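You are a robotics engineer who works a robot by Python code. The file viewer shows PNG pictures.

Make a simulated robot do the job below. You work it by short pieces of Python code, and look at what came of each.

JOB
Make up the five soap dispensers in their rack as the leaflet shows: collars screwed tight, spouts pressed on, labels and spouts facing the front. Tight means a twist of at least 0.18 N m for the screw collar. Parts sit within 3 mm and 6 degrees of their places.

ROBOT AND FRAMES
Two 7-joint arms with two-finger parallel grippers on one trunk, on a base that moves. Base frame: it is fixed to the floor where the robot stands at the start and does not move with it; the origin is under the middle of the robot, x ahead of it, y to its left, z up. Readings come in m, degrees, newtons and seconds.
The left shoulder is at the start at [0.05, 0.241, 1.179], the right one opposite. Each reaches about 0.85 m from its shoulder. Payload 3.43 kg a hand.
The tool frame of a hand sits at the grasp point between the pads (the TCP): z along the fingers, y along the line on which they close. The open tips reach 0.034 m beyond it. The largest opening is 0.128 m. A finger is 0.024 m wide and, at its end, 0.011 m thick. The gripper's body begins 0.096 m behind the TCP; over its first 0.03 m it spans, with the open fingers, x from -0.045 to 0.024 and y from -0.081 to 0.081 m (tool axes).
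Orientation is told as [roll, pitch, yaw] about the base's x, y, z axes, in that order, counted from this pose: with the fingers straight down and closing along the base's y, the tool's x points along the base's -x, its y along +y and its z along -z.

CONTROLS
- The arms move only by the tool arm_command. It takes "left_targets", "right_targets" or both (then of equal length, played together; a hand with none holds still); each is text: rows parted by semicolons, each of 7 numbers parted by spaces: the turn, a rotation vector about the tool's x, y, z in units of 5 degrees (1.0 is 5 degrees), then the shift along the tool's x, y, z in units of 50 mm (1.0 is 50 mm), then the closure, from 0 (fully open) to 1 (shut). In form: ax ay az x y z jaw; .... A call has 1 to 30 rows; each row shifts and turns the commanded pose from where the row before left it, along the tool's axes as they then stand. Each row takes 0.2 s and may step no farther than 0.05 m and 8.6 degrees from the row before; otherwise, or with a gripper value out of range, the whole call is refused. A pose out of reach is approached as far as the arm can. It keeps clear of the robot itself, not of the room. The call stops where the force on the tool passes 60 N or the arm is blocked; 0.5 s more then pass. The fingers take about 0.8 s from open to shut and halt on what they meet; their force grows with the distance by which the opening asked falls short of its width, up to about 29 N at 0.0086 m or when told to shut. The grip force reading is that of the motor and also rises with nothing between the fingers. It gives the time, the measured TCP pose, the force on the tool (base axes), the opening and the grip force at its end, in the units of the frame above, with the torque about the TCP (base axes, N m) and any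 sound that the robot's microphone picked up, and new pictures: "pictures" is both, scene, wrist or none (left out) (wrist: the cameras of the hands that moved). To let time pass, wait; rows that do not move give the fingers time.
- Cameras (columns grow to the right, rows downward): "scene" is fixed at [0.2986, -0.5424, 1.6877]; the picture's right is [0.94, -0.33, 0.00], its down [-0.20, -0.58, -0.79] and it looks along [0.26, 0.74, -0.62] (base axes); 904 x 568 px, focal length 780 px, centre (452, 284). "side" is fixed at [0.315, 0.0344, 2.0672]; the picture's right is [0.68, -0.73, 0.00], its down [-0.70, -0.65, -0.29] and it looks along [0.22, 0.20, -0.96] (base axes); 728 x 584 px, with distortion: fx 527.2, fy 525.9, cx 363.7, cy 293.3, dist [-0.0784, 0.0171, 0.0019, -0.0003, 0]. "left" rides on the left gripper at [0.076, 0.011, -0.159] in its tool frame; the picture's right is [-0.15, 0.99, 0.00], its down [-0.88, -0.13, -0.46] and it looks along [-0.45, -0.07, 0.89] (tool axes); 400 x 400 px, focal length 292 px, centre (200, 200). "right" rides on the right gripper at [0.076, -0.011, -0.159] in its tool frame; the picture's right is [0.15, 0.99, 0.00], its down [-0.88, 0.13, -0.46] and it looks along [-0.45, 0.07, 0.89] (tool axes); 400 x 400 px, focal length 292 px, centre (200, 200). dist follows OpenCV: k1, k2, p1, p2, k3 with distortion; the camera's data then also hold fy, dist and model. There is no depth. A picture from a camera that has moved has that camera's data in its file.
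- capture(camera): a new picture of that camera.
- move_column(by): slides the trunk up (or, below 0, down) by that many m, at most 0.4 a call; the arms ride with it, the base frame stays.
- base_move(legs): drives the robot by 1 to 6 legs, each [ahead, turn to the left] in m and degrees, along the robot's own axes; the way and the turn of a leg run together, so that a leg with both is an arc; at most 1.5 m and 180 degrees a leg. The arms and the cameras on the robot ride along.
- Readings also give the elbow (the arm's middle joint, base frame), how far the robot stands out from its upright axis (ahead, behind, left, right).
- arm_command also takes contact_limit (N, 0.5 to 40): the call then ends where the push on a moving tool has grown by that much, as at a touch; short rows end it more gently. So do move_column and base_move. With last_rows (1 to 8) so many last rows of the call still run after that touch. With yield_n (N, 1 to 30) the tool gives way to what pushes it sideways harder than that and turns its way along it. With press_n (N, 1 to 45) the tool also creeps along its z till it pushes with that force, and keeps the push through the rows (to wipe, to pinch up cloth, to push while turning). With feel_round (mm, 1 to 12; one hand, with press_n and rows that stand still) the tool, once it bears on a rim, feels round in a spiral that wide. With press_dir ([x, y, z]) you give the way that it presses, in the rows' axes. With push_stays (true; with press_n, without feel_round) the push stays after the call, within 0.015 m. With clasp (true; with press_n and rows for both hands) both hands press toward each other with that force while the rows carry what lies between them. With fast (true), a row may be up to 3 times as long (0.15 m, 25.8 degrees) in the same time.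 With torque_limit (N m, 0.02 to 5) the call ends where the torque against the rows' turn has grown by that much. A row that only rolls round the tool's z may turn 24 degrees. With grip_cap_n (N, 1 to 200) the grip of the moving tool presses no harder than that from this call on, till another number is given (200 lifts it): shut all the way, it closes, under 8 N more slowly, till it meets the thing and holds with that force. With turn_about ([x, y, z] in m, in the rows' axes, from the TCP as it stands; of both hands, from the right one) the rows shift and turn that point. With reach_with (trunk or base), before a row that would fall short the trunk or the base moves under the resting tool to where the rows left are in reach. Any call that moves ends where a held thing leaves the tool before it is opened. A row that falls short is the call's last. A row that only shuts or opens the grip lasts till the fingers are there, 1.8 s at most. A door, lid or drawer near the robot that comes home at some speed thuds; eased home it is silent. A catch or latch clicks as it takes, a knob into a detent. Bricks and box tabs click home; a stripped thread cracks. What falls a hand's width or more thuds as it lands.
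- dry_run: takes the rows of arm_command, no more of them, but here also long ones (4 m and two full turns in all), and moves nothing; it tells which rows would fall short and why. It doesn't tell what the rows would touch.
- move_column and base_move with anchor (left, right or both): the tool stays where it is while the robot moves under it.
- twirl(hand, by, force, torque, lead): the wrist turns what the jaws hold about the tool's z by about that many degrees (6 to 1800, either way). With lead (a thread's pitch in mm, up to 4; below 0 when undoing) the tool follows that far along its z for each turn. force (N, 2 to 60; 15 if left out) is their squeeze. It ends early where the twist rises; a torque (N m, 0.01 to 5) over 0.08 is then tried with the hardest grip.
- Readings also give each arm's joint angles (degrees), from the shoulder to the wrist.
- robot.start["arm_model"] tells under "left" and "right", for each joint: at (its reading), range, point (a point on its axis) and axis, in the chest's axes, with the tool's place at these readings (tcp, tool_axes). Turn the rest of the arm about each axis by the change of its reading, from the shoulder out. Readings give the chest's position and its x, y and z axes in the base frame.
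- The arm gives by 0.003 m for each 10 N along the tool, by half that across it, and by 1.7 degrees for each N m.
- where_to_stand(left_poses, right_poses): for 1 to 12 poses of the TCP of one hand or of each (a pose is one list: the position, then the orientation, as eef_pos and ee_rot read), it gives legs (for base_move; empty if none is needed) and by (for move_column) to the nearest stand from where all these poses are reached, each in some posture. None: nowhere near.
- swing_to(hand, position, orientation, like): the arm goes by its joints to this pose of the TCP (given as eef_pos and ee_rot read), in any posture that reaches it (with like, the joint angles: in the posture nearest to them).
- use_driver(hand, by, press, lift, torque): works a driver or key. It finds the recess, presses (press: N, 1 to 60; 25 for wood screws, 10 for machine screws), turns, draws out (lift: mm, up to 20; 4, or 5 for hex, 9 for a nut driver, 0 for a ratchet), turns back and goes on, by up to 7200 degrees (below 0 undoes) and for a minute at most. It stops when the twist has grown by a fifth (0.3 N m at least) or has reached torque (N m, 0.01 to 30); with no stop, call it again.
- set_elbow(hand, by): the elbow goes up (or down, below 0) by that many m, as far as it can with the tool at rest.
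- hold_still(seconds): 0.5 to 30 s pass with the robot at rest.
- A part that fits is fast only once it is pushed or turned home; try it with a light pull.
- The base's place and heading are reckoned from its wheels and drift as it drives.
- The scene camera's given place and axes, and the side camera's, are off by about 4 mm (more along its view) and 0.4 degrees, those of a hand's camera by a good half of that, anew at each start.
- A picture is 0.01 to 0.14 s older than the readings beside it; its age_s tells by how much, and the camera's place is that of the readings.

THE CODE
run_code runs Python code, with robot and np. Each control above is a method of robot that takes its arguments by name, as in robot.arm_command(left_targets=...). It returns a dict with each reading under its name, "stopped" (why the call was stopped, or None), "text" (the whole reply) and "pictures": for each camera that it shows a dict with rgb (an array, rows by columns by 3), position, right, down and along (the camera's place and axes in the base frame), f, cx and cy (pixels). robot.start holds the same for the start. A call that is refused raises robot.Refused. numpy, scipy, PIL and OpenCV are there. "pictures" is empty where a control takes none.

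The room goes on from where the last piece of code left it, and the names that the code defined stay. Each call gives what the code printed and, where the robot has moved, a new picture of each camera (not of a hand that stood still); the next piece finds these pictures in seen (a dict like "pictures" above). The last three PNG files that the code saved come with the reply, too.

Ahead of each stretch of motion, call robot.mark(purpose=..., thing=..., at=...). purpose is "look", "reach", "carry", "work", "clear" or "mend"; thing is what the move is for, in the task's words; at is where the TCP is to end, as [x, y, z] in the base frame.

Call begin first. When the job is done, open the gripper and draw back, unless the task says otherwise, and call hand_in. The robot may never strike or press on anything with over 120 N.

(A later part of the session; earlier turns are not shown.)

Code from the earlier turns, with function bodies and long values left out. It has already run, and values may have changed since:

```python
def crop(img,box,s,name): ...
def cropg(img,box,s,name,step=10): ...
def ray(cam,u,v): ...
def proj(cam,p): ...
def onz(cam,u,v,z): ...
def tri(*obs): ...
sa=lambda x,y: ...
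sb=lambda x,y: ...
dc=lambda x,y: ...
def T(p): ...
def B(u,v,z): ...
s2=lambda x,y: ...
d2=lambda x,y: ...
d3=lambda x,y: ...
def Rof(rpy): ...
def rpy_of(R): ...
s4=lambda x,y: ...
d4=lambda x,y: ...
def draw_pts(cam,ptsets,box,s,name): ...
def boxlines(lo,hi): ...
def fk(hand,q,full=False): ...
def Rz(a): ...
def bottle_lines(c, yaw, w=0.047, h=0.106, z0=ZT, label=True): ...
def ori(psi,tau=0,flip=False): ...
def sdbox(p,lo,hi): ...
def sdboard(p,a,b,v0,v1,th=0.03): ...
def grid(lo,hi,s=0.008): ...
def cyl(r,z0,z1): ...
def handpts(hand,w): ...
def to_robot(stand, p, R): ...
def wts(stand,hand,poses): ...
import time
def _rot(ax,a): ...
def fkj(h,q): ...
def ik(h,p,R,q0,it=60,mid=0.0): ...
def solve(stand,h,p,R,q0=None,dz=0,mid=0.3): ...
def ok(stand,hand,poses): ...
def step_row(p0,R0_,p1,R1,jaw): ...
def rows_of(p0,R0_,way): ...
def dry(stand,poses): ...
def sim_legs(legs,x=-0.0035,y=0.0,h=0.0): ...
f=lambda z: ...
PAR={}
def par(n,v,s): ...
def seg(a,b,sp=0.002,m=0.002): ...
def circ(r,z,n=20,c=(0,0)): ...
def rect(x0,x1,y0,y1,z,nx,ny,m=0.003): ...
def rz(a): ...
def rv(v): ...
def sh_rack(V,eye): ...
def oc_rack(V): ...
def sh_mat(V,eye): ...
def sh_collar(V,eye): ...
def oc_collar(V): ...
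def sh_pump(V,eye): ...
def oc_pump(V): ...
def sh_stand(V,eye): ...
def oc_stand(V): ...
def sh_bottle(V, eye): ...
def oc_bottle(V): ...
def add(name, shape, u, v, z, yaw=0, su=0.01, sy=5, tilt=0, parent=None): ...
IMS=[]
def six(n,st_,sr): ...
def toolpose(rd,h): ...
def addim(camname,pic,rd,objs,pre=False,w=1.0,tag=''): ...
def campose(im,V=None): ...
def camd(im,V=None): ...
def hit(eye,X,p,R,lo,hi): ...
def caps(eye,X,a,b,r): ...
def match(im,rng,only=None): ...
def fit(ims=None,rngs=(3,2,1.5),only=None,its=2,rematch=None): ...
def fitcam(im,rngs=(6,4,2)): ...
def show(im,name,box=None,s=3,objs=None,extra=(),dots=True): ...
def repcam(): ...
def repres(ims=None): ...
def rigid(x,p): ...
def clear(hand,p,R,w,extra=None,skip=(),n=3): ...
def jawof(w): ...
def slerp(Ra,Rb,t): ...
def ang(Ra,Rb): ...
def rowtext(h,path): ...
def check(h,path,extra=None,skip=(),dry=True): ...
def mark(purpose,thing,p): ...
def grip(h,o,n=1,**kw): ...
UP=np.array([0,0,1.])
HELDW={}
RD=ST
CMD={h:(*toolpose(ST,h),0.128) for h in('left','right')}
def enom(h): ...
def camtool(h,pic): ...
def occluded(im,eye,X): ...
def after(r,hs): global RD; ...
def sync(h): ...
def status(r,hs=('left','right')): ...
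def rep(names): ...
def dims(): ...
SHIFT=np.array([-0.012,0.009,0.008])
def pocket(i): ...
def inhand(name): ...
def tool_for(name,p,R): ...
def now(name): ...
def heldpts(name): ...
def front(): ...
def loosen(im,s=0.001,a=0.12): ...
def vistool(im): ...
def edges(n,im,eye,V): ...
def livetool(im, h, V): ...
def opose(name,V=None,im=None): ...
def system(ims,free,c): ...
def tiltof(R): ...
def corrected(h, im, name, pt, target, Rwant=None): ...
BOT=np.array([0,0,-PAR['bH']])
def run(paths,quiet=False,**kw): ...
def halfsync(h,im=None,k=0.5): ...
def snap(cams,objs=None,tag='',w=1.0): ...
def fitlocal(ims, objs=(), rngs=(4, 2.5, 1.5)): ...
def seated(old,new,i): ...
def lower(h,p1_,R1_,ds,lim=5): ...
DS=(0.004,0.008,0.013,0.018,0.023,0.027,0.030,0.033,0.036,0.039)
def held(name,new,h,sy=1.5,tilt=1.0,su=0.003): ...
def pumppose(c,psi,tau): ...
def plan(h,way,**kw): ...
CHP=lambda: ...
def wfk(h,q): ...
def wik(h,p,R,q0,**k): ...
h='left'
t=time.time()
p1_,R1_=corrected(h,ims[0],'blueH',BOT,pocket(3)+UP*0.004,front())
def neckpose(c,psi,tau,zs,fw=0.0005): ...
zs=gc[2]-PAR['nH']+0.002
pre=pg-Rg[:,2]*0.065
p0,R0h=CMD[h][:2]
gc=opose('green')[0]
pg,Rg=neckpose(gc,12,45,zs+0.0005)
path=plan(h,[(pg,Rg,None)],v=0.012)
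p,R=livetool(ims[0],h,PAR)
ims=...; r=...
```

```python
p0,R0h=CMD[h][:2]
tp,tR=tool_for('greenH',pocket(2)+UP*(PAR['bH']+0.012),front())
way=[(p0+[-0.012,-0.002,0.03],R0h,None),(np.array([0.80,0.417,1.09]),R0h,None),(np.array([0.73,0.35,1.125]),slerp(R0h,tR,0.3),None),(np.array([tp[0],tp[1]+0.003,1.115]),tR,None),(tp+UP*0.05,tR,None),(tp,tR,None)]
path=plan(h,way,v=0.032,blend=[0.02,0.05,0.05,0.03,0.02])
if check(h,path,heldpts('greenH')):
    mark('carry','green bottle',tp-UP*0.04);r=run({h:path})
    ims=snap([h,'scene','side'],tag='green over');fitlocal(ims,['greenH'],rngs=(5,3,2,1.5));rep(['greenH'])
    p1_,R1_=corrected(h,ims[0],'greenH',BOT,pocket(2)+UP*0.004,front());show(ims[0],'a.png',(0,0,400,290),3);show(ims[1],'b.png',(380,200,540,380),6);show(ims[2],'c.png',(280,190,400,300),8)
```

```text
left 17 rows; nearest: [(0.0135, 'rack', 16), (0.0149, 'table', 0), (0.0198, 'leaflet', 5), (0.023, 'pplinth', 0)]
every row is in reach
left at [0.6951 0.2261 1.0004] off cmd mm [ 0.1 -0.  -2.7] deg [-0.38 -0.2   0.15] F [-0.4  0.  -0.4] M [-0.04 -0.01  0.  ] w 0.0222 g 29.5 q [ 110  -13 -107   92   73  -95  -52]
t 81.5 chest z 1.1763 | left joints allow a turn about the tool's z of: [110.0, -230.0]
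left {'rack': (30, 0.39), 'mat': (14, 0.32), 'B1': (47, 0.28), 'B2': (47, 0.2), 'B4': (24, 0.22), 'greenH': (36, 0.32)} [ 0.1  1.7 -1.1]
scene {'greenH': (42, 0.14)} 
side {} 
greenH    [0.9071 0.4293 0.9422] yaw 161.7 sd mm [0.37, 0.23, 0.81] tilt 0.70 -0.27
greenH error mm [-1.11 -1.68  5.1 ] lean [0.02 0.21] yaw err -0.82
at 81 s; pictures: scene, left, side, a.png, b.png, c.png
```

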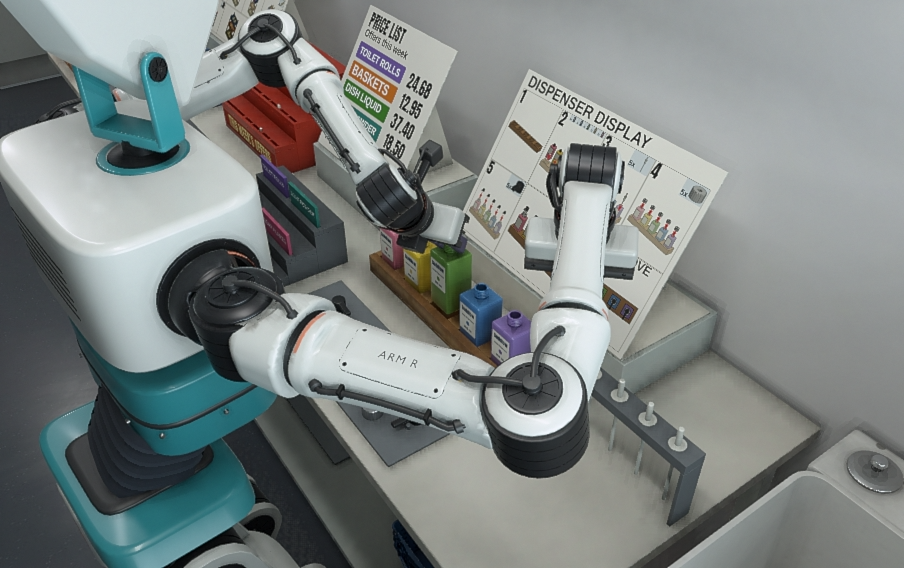

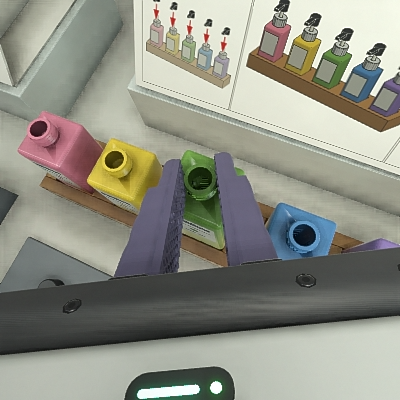

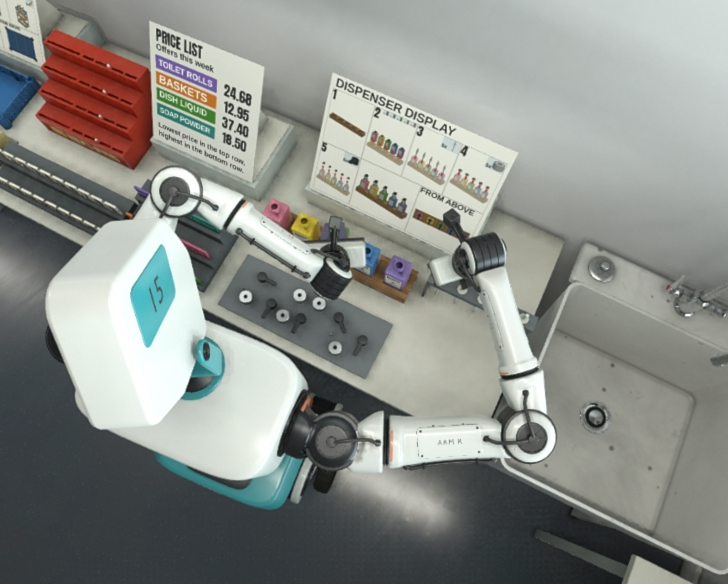

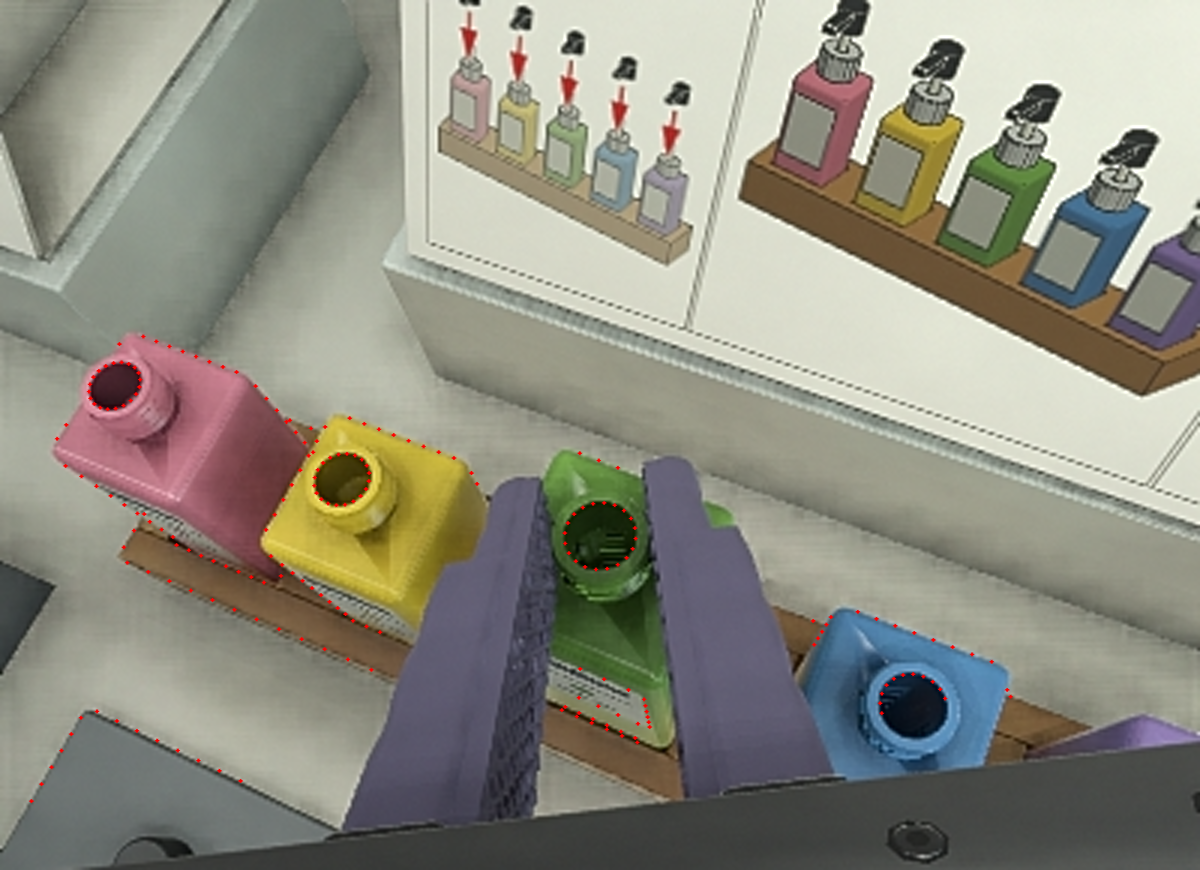

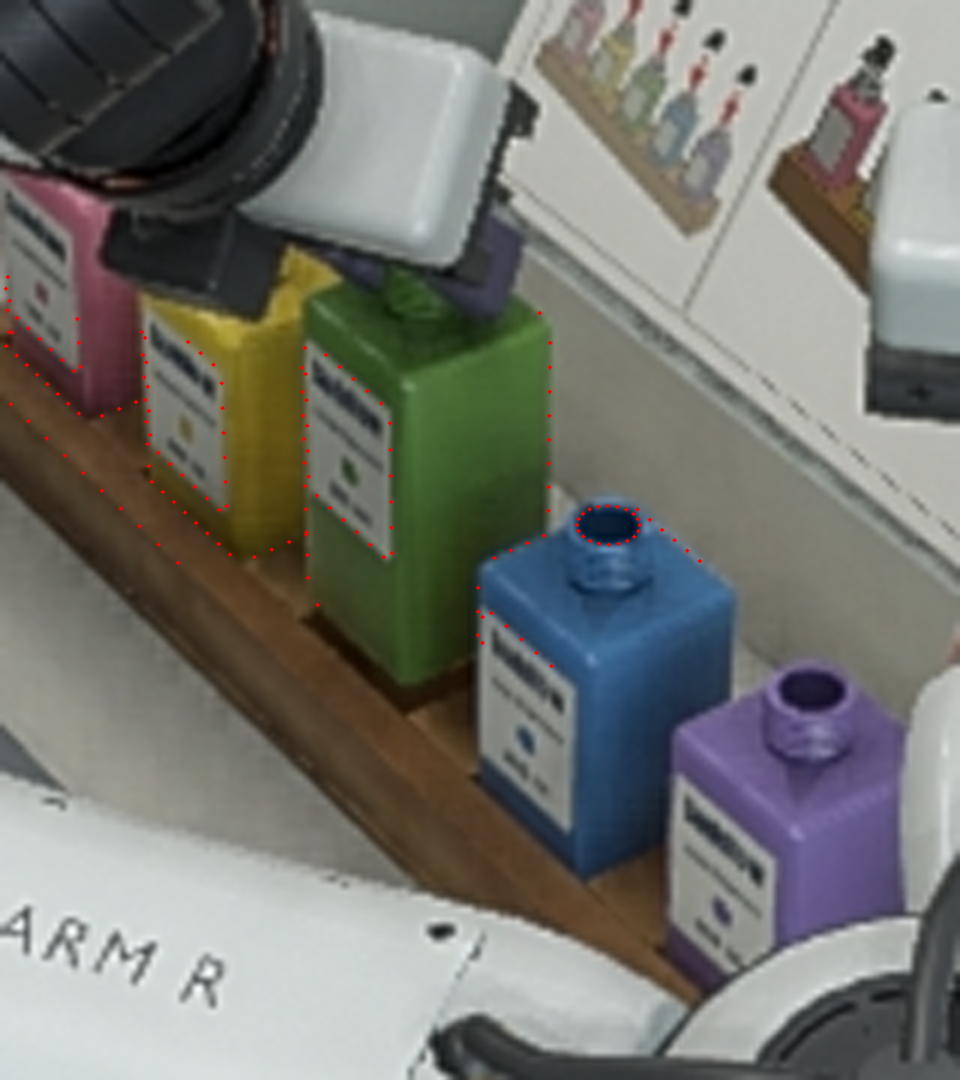

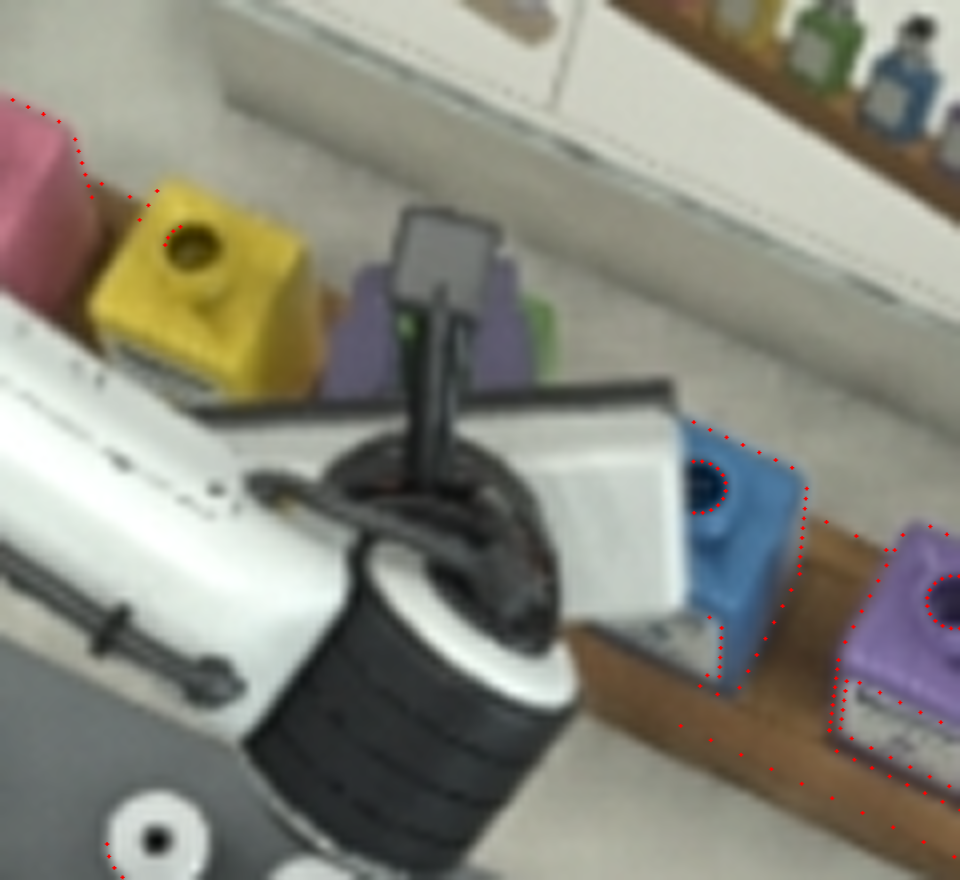

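```python
r=lower(h,p1_,R1_,DS,lim=4);print(now('greenH')[0])
ims=snap([h,'scene'],tag='green in');fitlocal(ims,[]);p,R=opose('greenH',None,ims[0]);print(p,tiltof(R),pocket(2));show(ims[1],'b.png',(380,200,540,380),6)
```

```text
left at [0.6951 0.2266 0.964 ] off cmd mm [-1.1 -0.5 -0.9] deg [-0.09 -0.12  0.14] F [-0.9  0.1  0.7] M [ 0.03 -0.04  0.01] w 0.0222 g 28.9 q [ 106  -15 -110   90   71  -94  -49]
t 84.3 chest z 1.1763 | left joints allow a turn about the tool's z of: [50.0, -230.0] | stopped in row 11 (left hand): the force on the tool changed by as much as was asked; the commanded pose now lies on the row's line, as far along as the tool got
[0.7086 0.2342 0.9477]
left {'rack': (39, 0.53), 'mat': (12, 0.24), 'B1': (37, 0.31), 'B2': (51, 0.2), 'B4': (34, 0.27)} [ 0.5  1.1 -0.4]
scene {'greenH': (26, 0.19)} 
[0.708  0.2329 0.9476] [ 0.07 -0.25] [0.7083 0.2335 0.8546]
at 84 s; pictures: scene, left, side, b.png
```

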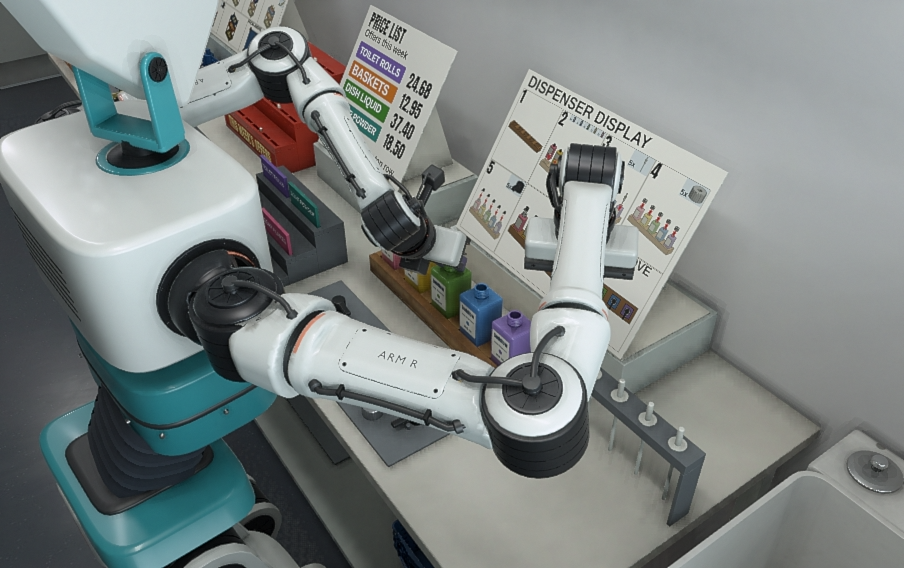

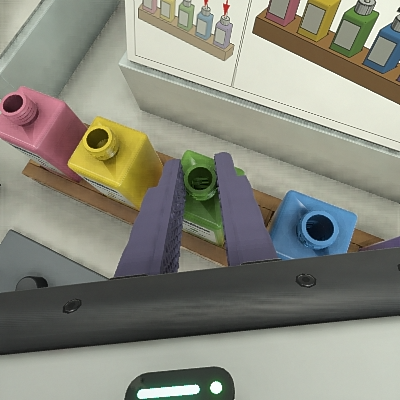

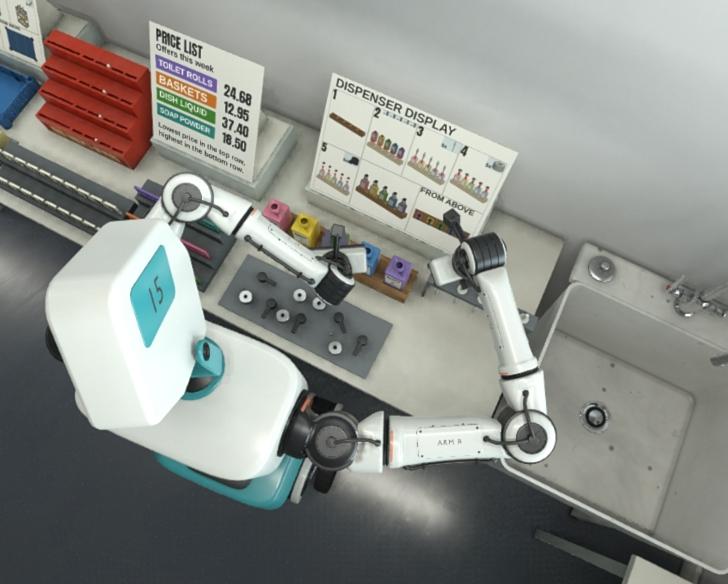

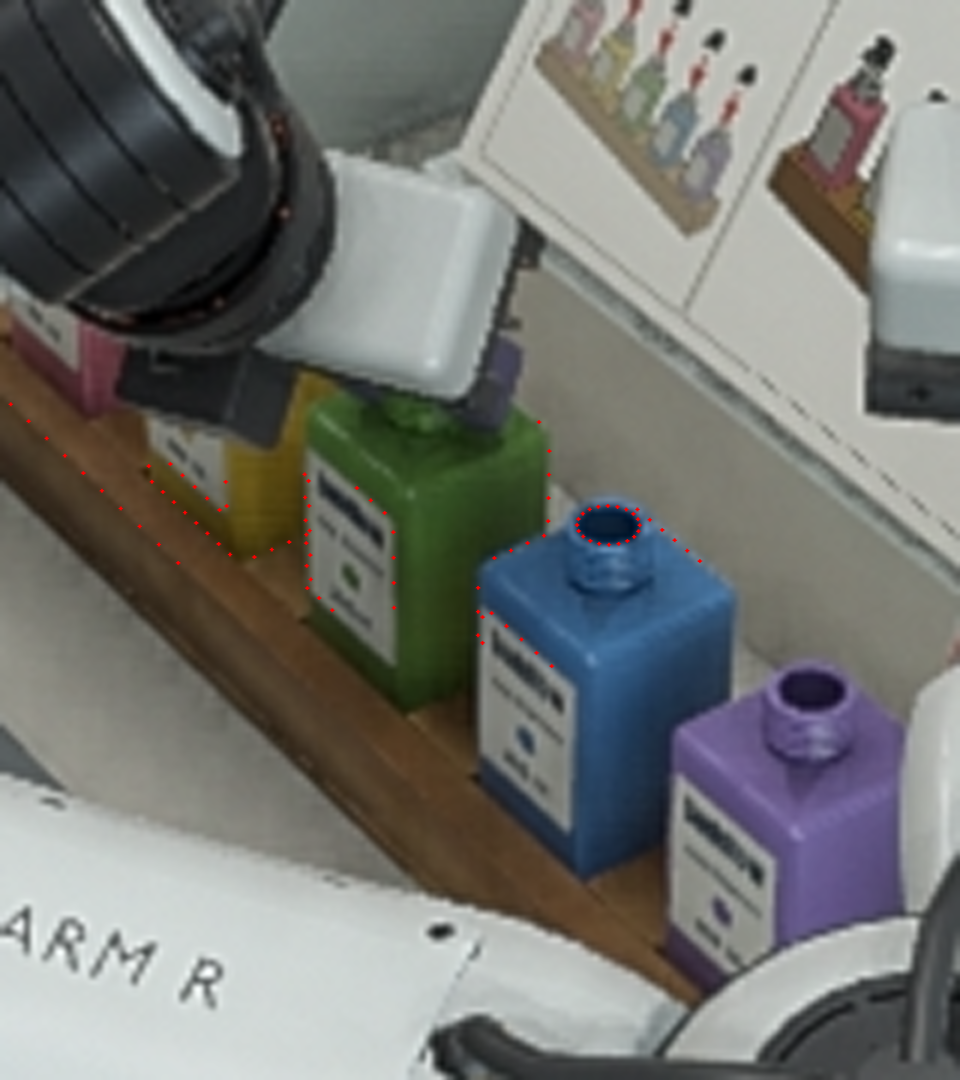

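```python
h='left';park=np.array([0.54,0.58,1.04])
mark('clear','green bottle',park);grip(h,0.046,quiet=True);HELDW[h]=0;seated('greenH','B3',2)
after(RD,['right']);ims=snap(['right'],tag='p1 again');fitlocal(ims,[]);halfsync('right',ims[0],0.8)
pp,Rp=pumppose(opose('p1')[0],45,12)
p0,R0h=CMD[h][:2]
pl_=plan(h,[(p0+[-0.03,-0.005,0.06],R0h,None),(np.array([0.61,0.42,1.05]),slerp(R0h,ori(45,0,True),0.6),None),(park,ori(45,0,True),None)],blend=[0.03,0.06])
pr_=plan('right',[(pp,Rp,0.024)],v=0.02)
pr_=[CMD['right']]*(len(pl_)-len(pr_))+pr_
if check(h,pl_) and check('right',pr_,skip=('stems',)):
    mark('reach','pump',pp);r=run({h:pl_,'right':pr_})
    h='right';ims=snap([h,'scene','side','left'],tag='at p1');fitlocal(ims,['B1','B2','B3','B4','B5']);rep(['B1','B2','B3','B4','B5'])
    p,R=livetool(ims[0],h,PAR);c=opose('p1')[0];print('disc in tool',R.T@(c-p),'want',Rp.T@(c-pp))
    show(ims[0],'a.png',(80,60,320,290),4);show(ims[1],'b.png',(340,170,560,410),4)
```

```text
right {'rack': (50, 0.63), 'mat': (38, 0.1), 'stand': (23, 0.13), 'p1': (34, 0.07), 'p4': (4, 0.04), 'B5': (54, 0.18), 'B4': (13, 0.51)} [-0.2 -0.5  0.3]
left 13 rows; nearest: [(0.0079, 'B3', 0), (0.0335, 'B4', 0), (0.0336, 'B2', 0), (0.0561, 'tags', 10)]
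every row is in reach
right 13 rows; nearest: [(0.0028, 'stand', 12), (0.0538, 'B5', 12), (0.0723, 'lplinth', 12), (0.0744, 'leaflet', 12)]
every row is in reach
left at [0.5412 0.5779 1.0371] off cmd mm [ 1.2 -2.1 -2.9] deg [-0.25 -0.15 -0.09] F [-0.   0.2  0. ] M [-0.02 -0.04  0.01] w 0.0463 g 0.0 q [ 109   72  -90  125  105 -101  -86]
right at [ 0.7197 -0.0361  0.978 ] off cmd mm [-0.4 -1.1 -1.5] deg [ 0.12  0.2  -0.01] F [-0.6 -0.2 -0.3] M [-0.01 -0.03 -0.03] w 0.024 g 0.0 q [ 91  70 -84 108 -87  84  -1]
t 88.1 chest z 1.1751 | left joints allow a turn about the tool's z of: [80.0, -260.0] | right joints allow a turn about the tool's z of: [170.0, -170.0]
right {'rack': (37, 0.71), 'mat': (29, 0.14), 'stand': (16, 0.2), 'p1': (25, 0.26), 'B5': (54, 0.18), 'B4': (9, 0.72)} [ 0.2 -0.7 -1. ]
scene {'B1': (64, 0.16), 'B2': (66, 0.17), 'B4': (47, 0.14), 'B3': (67, 0.18)} 
side {'B1': (76, 0.2), 'B2': (78, 0.14), 'B5': (76, 0.22), 'B4': (77, 0.16), 'B3': (78, 0.17)} 
left {'rack': (19, 0.39), 'mat': (16, 0.07), 'c2': (7, 0.3)} [ 0.2  0.4 -0.4]
B1        [0.7088 0.3971 0.9466] yaw 179.9 sd mm [0.24, 0.36, 0.0] 
B2        [0.7076 0.3163 0.9466] yaw 179.9 sd mm [0.22, 0.31, 0.0] 
B3        [0.7078 0.2332 0.9466] yaw 179.8 sd mm [0.22, 0.29, 0.0] 
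B4        [0.7076 0.1509 0.9466] yaw 180.1 sd mm [0.2, 0.24, 0.0] 
B5        [0.7092 0.0697 0.9466] yaw 179.1 sd mm [0.16, 0.2, 0.0] 
disc in tool [-0.0034 -0.0003  0.0382] want [-0.0034  0.      0.0389]
at 88 s; pictures: scene, right, left, side, a.png, b.png
```

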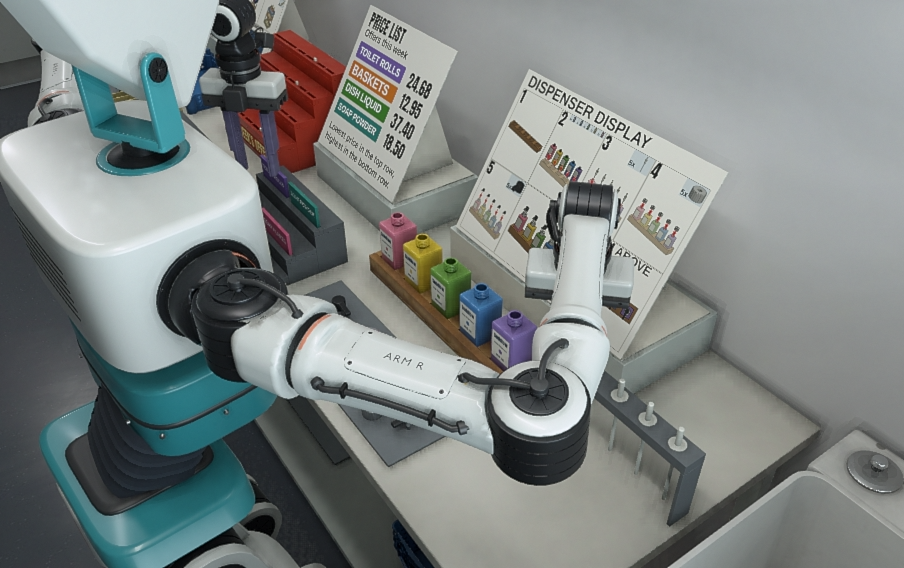

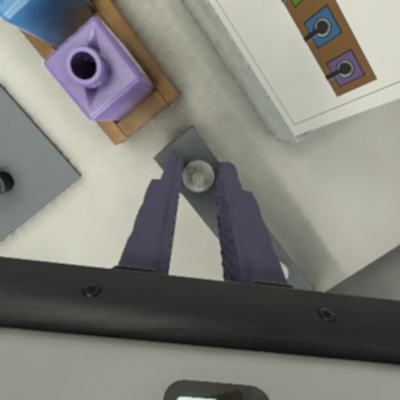

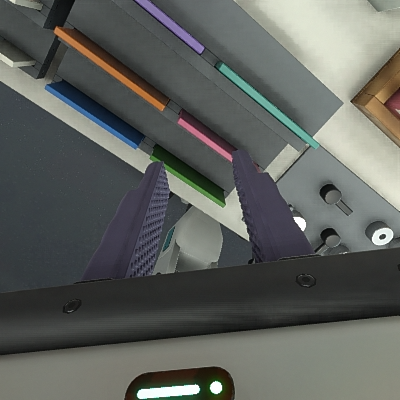

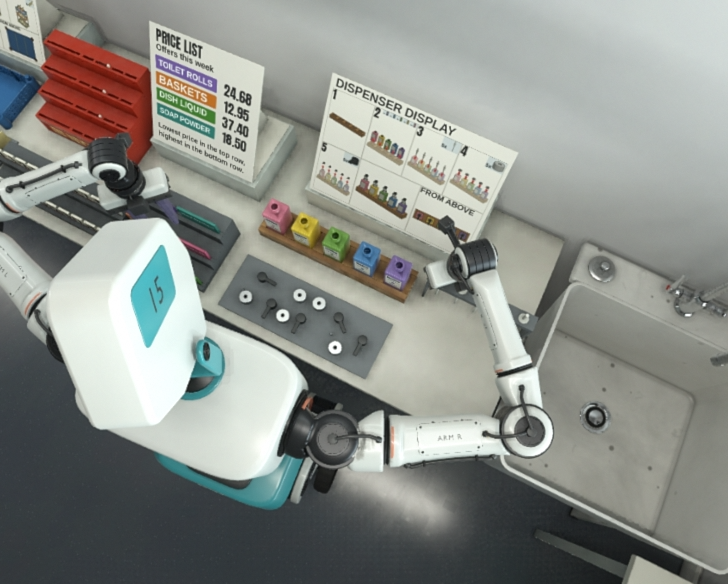

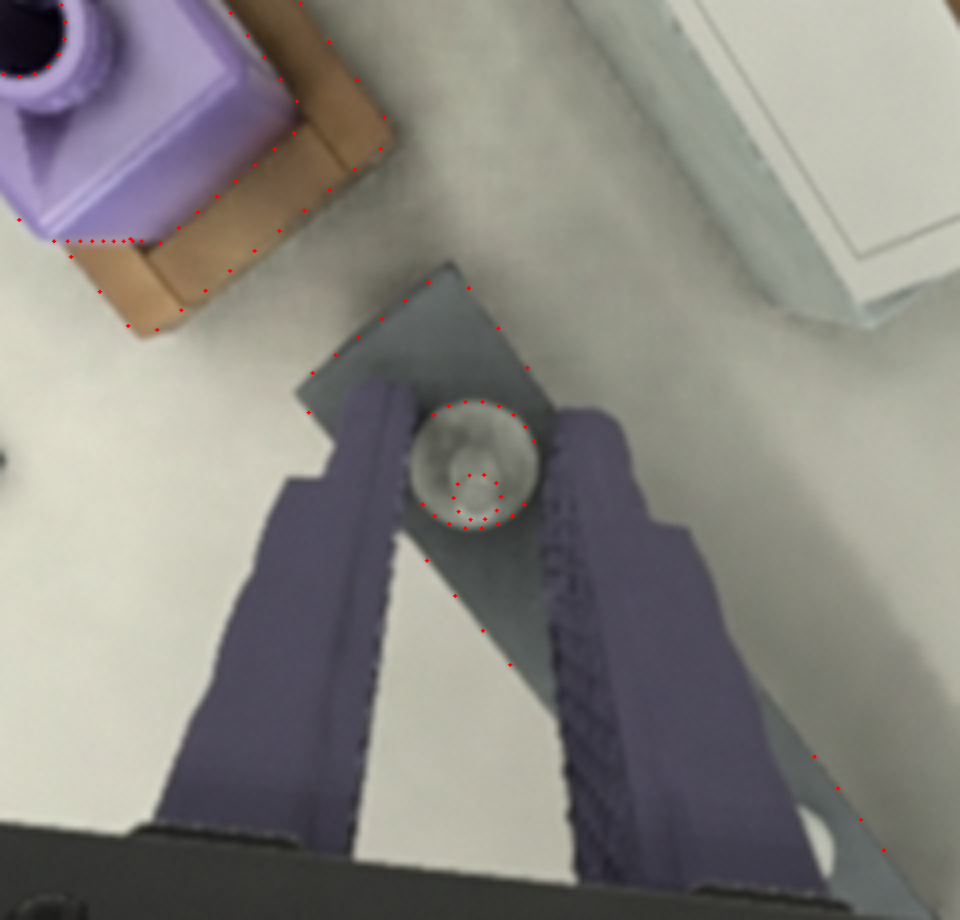

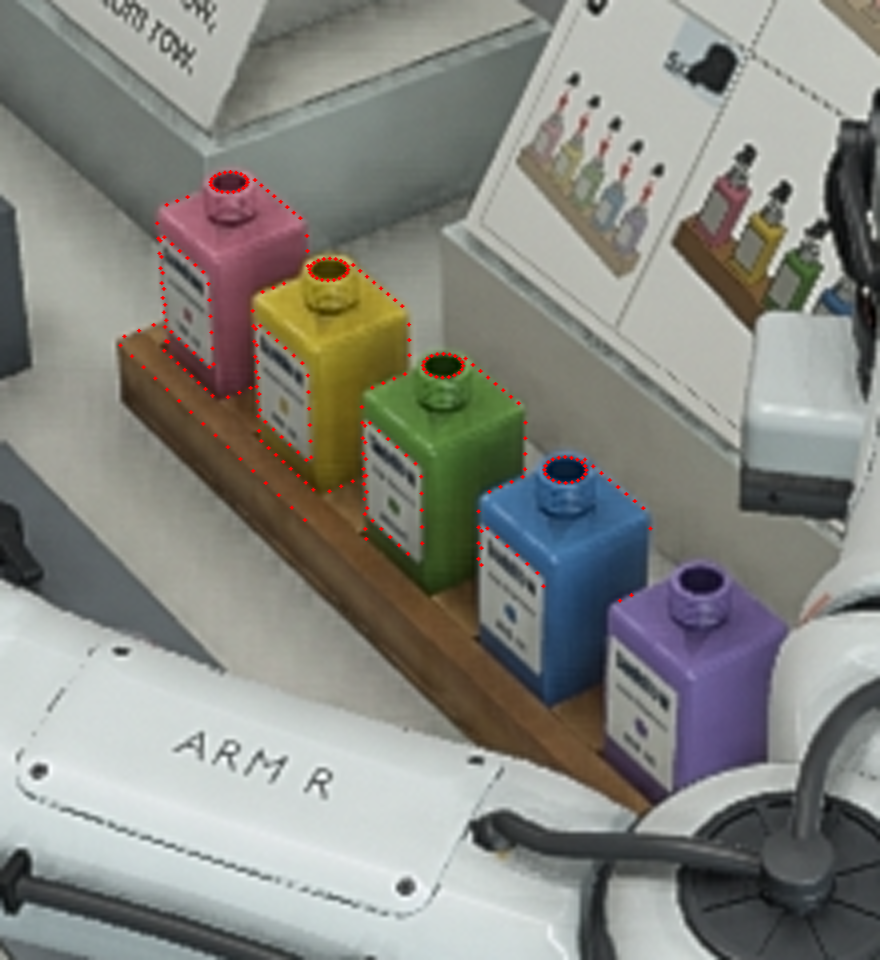

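```python
def onaxis(im,u,v,c):
    o,d=ray(camd(im),u,v);t=((np.array(c[:2])-o[:2])@d[:2])/(d[:2]@d[:2]);x=o+d*t;return x[2],np.linalg.norm(x[:2]-c[:2])
py=[m for m in IMS if m['tag']=='pre yellow'][0]
print([onaxis(IMS[0],480+x/4,320+y/4,opose(n)[0]) for n,x,y in(('p5',734,716),('p4',624,616),('p3',520,521),('p2',421,433))])
print([onaxis(py,x/3,y/3,opose(n)[0]) for n,x,y in(('p2',686,255),('p3',772,353),('p4',863,449),('p5',952,545))])
```

```text
[(np.float64(0.8314030056050364), np.float64(0.00029755452346375)), (np.float64(0.8312150683985488), np.float64(0.00042418532918567714)), (np.float64(0.8314488299880741), np.float64(0.00041701631693575654)), (np.float64(0.8306848122174056), np.float64(5.330182238903873e-05))]
[(np.float64(0.8330733474057148), np.float64(0.0013485584392578757)), (np.float64(0.8292592978740099), np.float64(0.0007914090031276108)), (np.float64(0.8286300085640673), np.float64(0.0004023049143296067)), (np.float64(0.8289786493012479), np.float64(0.0008000552659419973))]
at 88 s; pictures: none, as the robot has not moved
```

```python
TL=0.111;TIP=np.array([0,0,-TL])
def pump_carry(pn,bn,psi_end,via=()):
    global ims,r
    h='right';r=grip(h,0.0)
    held(pn,pn+'H',h,tilt=0.3,sy=0);HELDW[h]=0.008
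    if not 0.005<r[h+'_grip_width']<0.010:print('grip?');return
    p0,R0h=CMD[h][:2];nk=opose(bn)[0]
    psi0=np.degrees(np.arctan2(R0h[1,0],R0h[0,0]))
    tp,tR=tool_for(pn+'H',nk+UP*(TL+0.008),rz(np.radians(psi_end-psi0)+PAR[pn+'H.a']))
    zt=p0[2]+0.142
    way=[(p0+UP*0.06,R0h,None),(p0+UP*0.142,R0h,None)]+[(np.array(x,float),slerp(R0h,tR,0.5),None) for x in via]+[(np.array([tp[0],tp[1],max(zt,tp[2]+0.008)]),tR,None),(tp,tR,None)]
    path=plan(h,way,blend=[0,0.02]+[0.05]*len(via)+[0.008],v=0.036)
    if check(h,path[4:],heldpts(pn+'H'),dry=False) and check(h,path,skip=('stems','stand')):
        mark('carry','pump',tp-UP*(TL+0.006));r=run({h:path})
        ims=snap([h,'scene','side'],tag=pn+' over');fitlocal(ims,[])
        p,R=opose(pn+'H',None,ims[0]);ax=p+np.outer(np.linspace(0.03,TL,6),-R[:,2])
        print('tip err',((p+R@TIP-nk)*1e3).round(1));return ax
ax=pump_carry('p1','B1',45,via=[(0.71,0.18,1.125)])
show(ims[0],'a.png',(100,80,300,260),5,extra=[ax[-1]]);show(ims[1],'b.png',(350,100,470,260),6,extra=[ax[-1]]);show(ims[2],'c.png',(220,150,340,260),8,extra=[ax[-1]])
```

```text
right at [ 0.7197 -0.0361  0.9779] off cmd mm [-0.4 -1.1 -1.6] deg [ 0.11  0.2  -0.02] F [-0.1  0.4 -0.5] M [ 0.    0.01 -0.01] w 0.0065 g 29.0 q [ 91  70 -84 108 -88  84  -1]
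t 88.8 chest z 1.1751 | right joints allow a turn about the tool's z of: [170.0, -170.0]
right 14 rows; nearest: [(0.009, 'B1', 13), (0.0114, 'stems', 0), (0.0292, 'B5', 2), (0.0293, 'B2', 9)]
right 18 rows; nearest: [(0.0655, 'B5', 0), (0.087, 'leaflet', 0), (0.0875, 'lplinth', 0), (0.1186, 'rack', 0)]
every row is in reach
right at [0.7027 0.3939 1.1039] off cmd mm [-2.   1.   1.2] deg [ 0.04 -0.01 -0.06] F [0.1 0.1 0.4] M [ 0.    0.   -0.01] w 0.0065 g 29.5 q [106  -3 -82  67 -84  92  33]
t 92.8 chest z 1.1775 | right joints allow a turn about the tool's z of: [140.0, -200.0]
right {'rack': (61, 0.49), 'mat': (33, 0.14), 'c1': (36, 0.32), 'B1': (20, 0.22), 'B2': (20, 0.27), 'B4': (10, 0.29), 'B3': (44, 0.39)} [ 0.7 -0.3  0.3]
scene {} 
side {} 
tip err [-1.2  0.6  8.8]
at 93 s; pictures: scene, right, side, a.png, b.png, c.png
```

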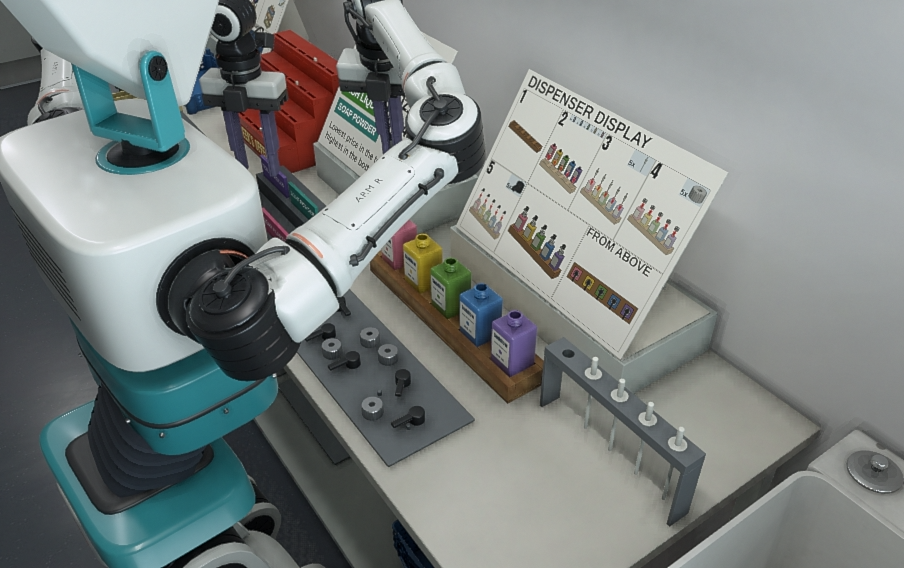

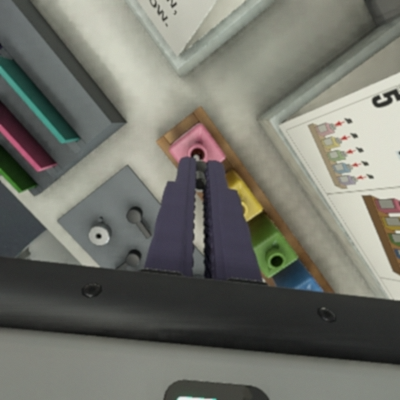

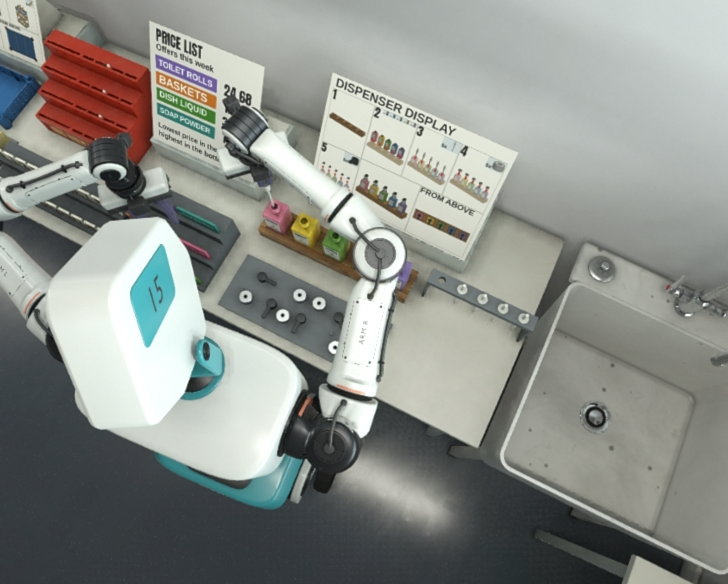

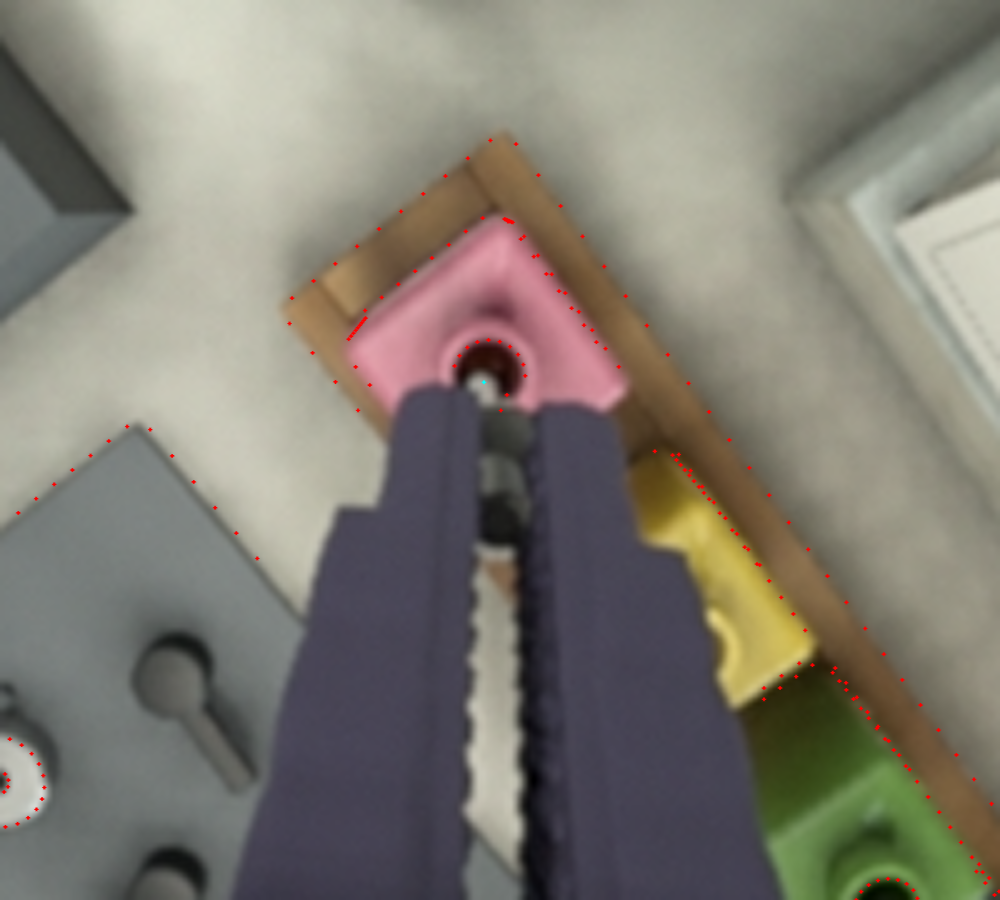

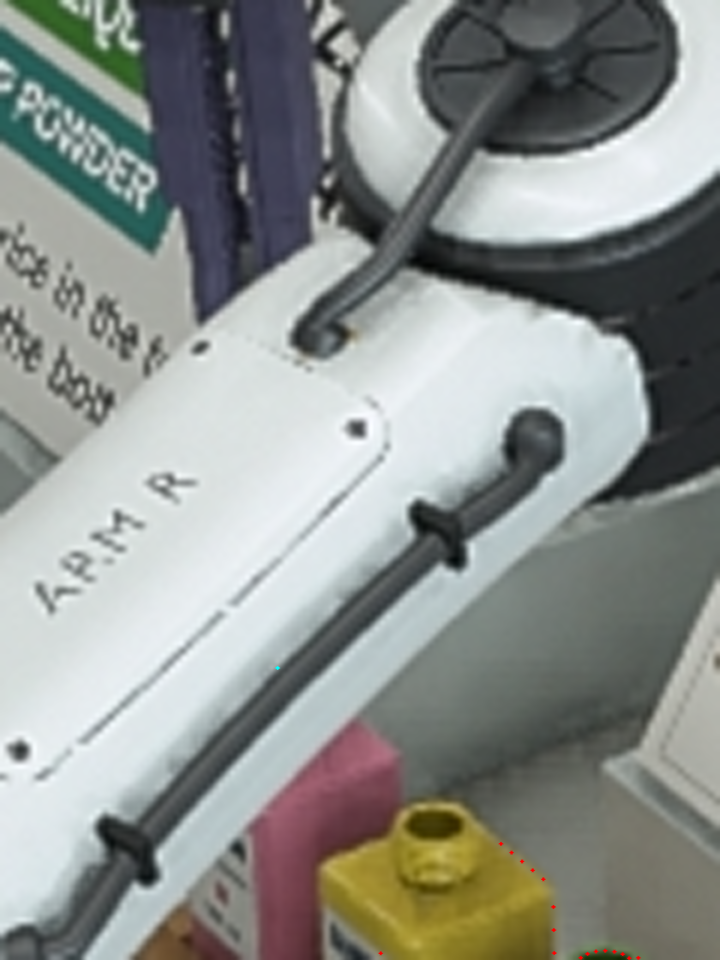

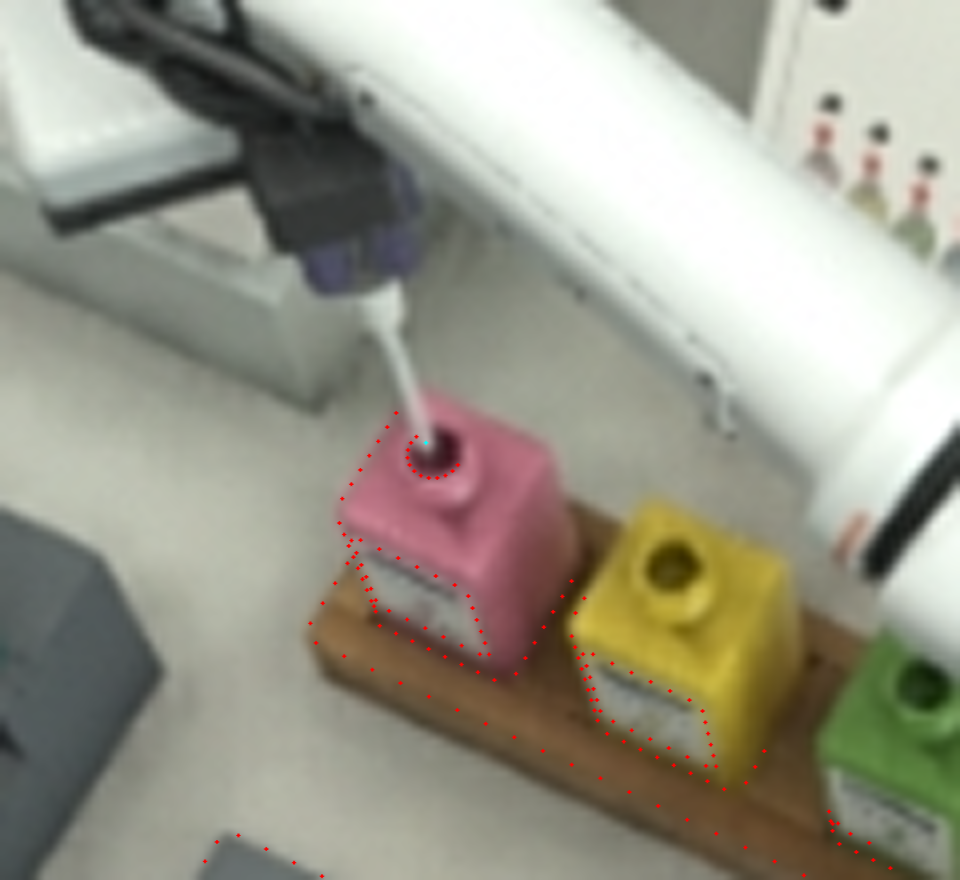

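```python
def pump_insert(pn,bn):
    global ims,r
    h='right';nk=opose(bn)[0];Z=np.zeros(3)
    p,R=opose(pn+'H',None,ims[0]);Rw=rz(np.arctan2(R[1,0],R[0,0]))
    p1_,R1_=corrected(h,ims[0],pn+'H',Z,nk+UP*(TL+0.002),Rw)
    path=plan(h,[(p1_,R1_,None),(p1_-UP*0.066,R1_,None)],v=0.018,blend=0.003)
    r=run({h:path},quiet=True)
    if r['stopped']:status(r,[h]);return
    ims=snap([h],tag=pn+' half');fitlocal(ims,[])
    p1_,R1_=corrected(h,ims[0],pn+'H',Z,nk+UP*0.042,Rw)
    r=lower(h,p1_,R1_,(0.005,0.010,0.015,0.020,0.025,0.030,0.034,0.037,0.040,0.042,0.044),lim=3)
    ims=snap([h],tag=pn+' in');fitlocal(ims,[]);d=opose(pn+'H',None,ims[0])[0]-nk;print('flange above neck mm',(d*1e3).round(1));return d
d=pump_insert('p1','B1');show(ims[0],'a.png',(100,80,300,260),5)
```

```text
p1H error mm [-1.26  0.62  6.81] lean [-0.04  0.01] yaw err -0.00
right {'rack': (48, 0.5), 'mat': (29, 0.17), 'c1': (7, 0.49), 'B1': (11, 0.16), 'B2': (19, 0.26), 'B3': (11, 0.32)} [ 0.4 -0.   0.6]
p1H error mm [ 2.1  -0.1   3.57] lean [-0.01  0.  ] yaw err -0.03
right at [0.7039 0.3935 0.9855] off cmd mm [-0.   1.2 -0.1] deg [ 0.02 -0.08 -0.02] F [-0.6 -0.9 -0.2] M [0.01 0.03 0.01] w 0.0065 g 29.4 q [ 96  -1 -90  75 -91  82  37]
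t 97.6 chest z 1.1774 | right joints allow a turn about the tool's z of: [130.0, -210.0] | stopped in row 12 (right hand): the force on the tool changed by as much as was asked; the commanded pose now lies on the row's line, as far along as the tool got
right {'rack': (43, 0.45), 'mat': (25, 0.15), 'B1': (9, 0.84), 'B2': (29, 0.45), 'B3': (9, 0.73)} [-0.   0.1  0.4]
flange above neck mm [-1.   0.7  1.4]
at 98 s; pictures: scene, right, side, a.png
```

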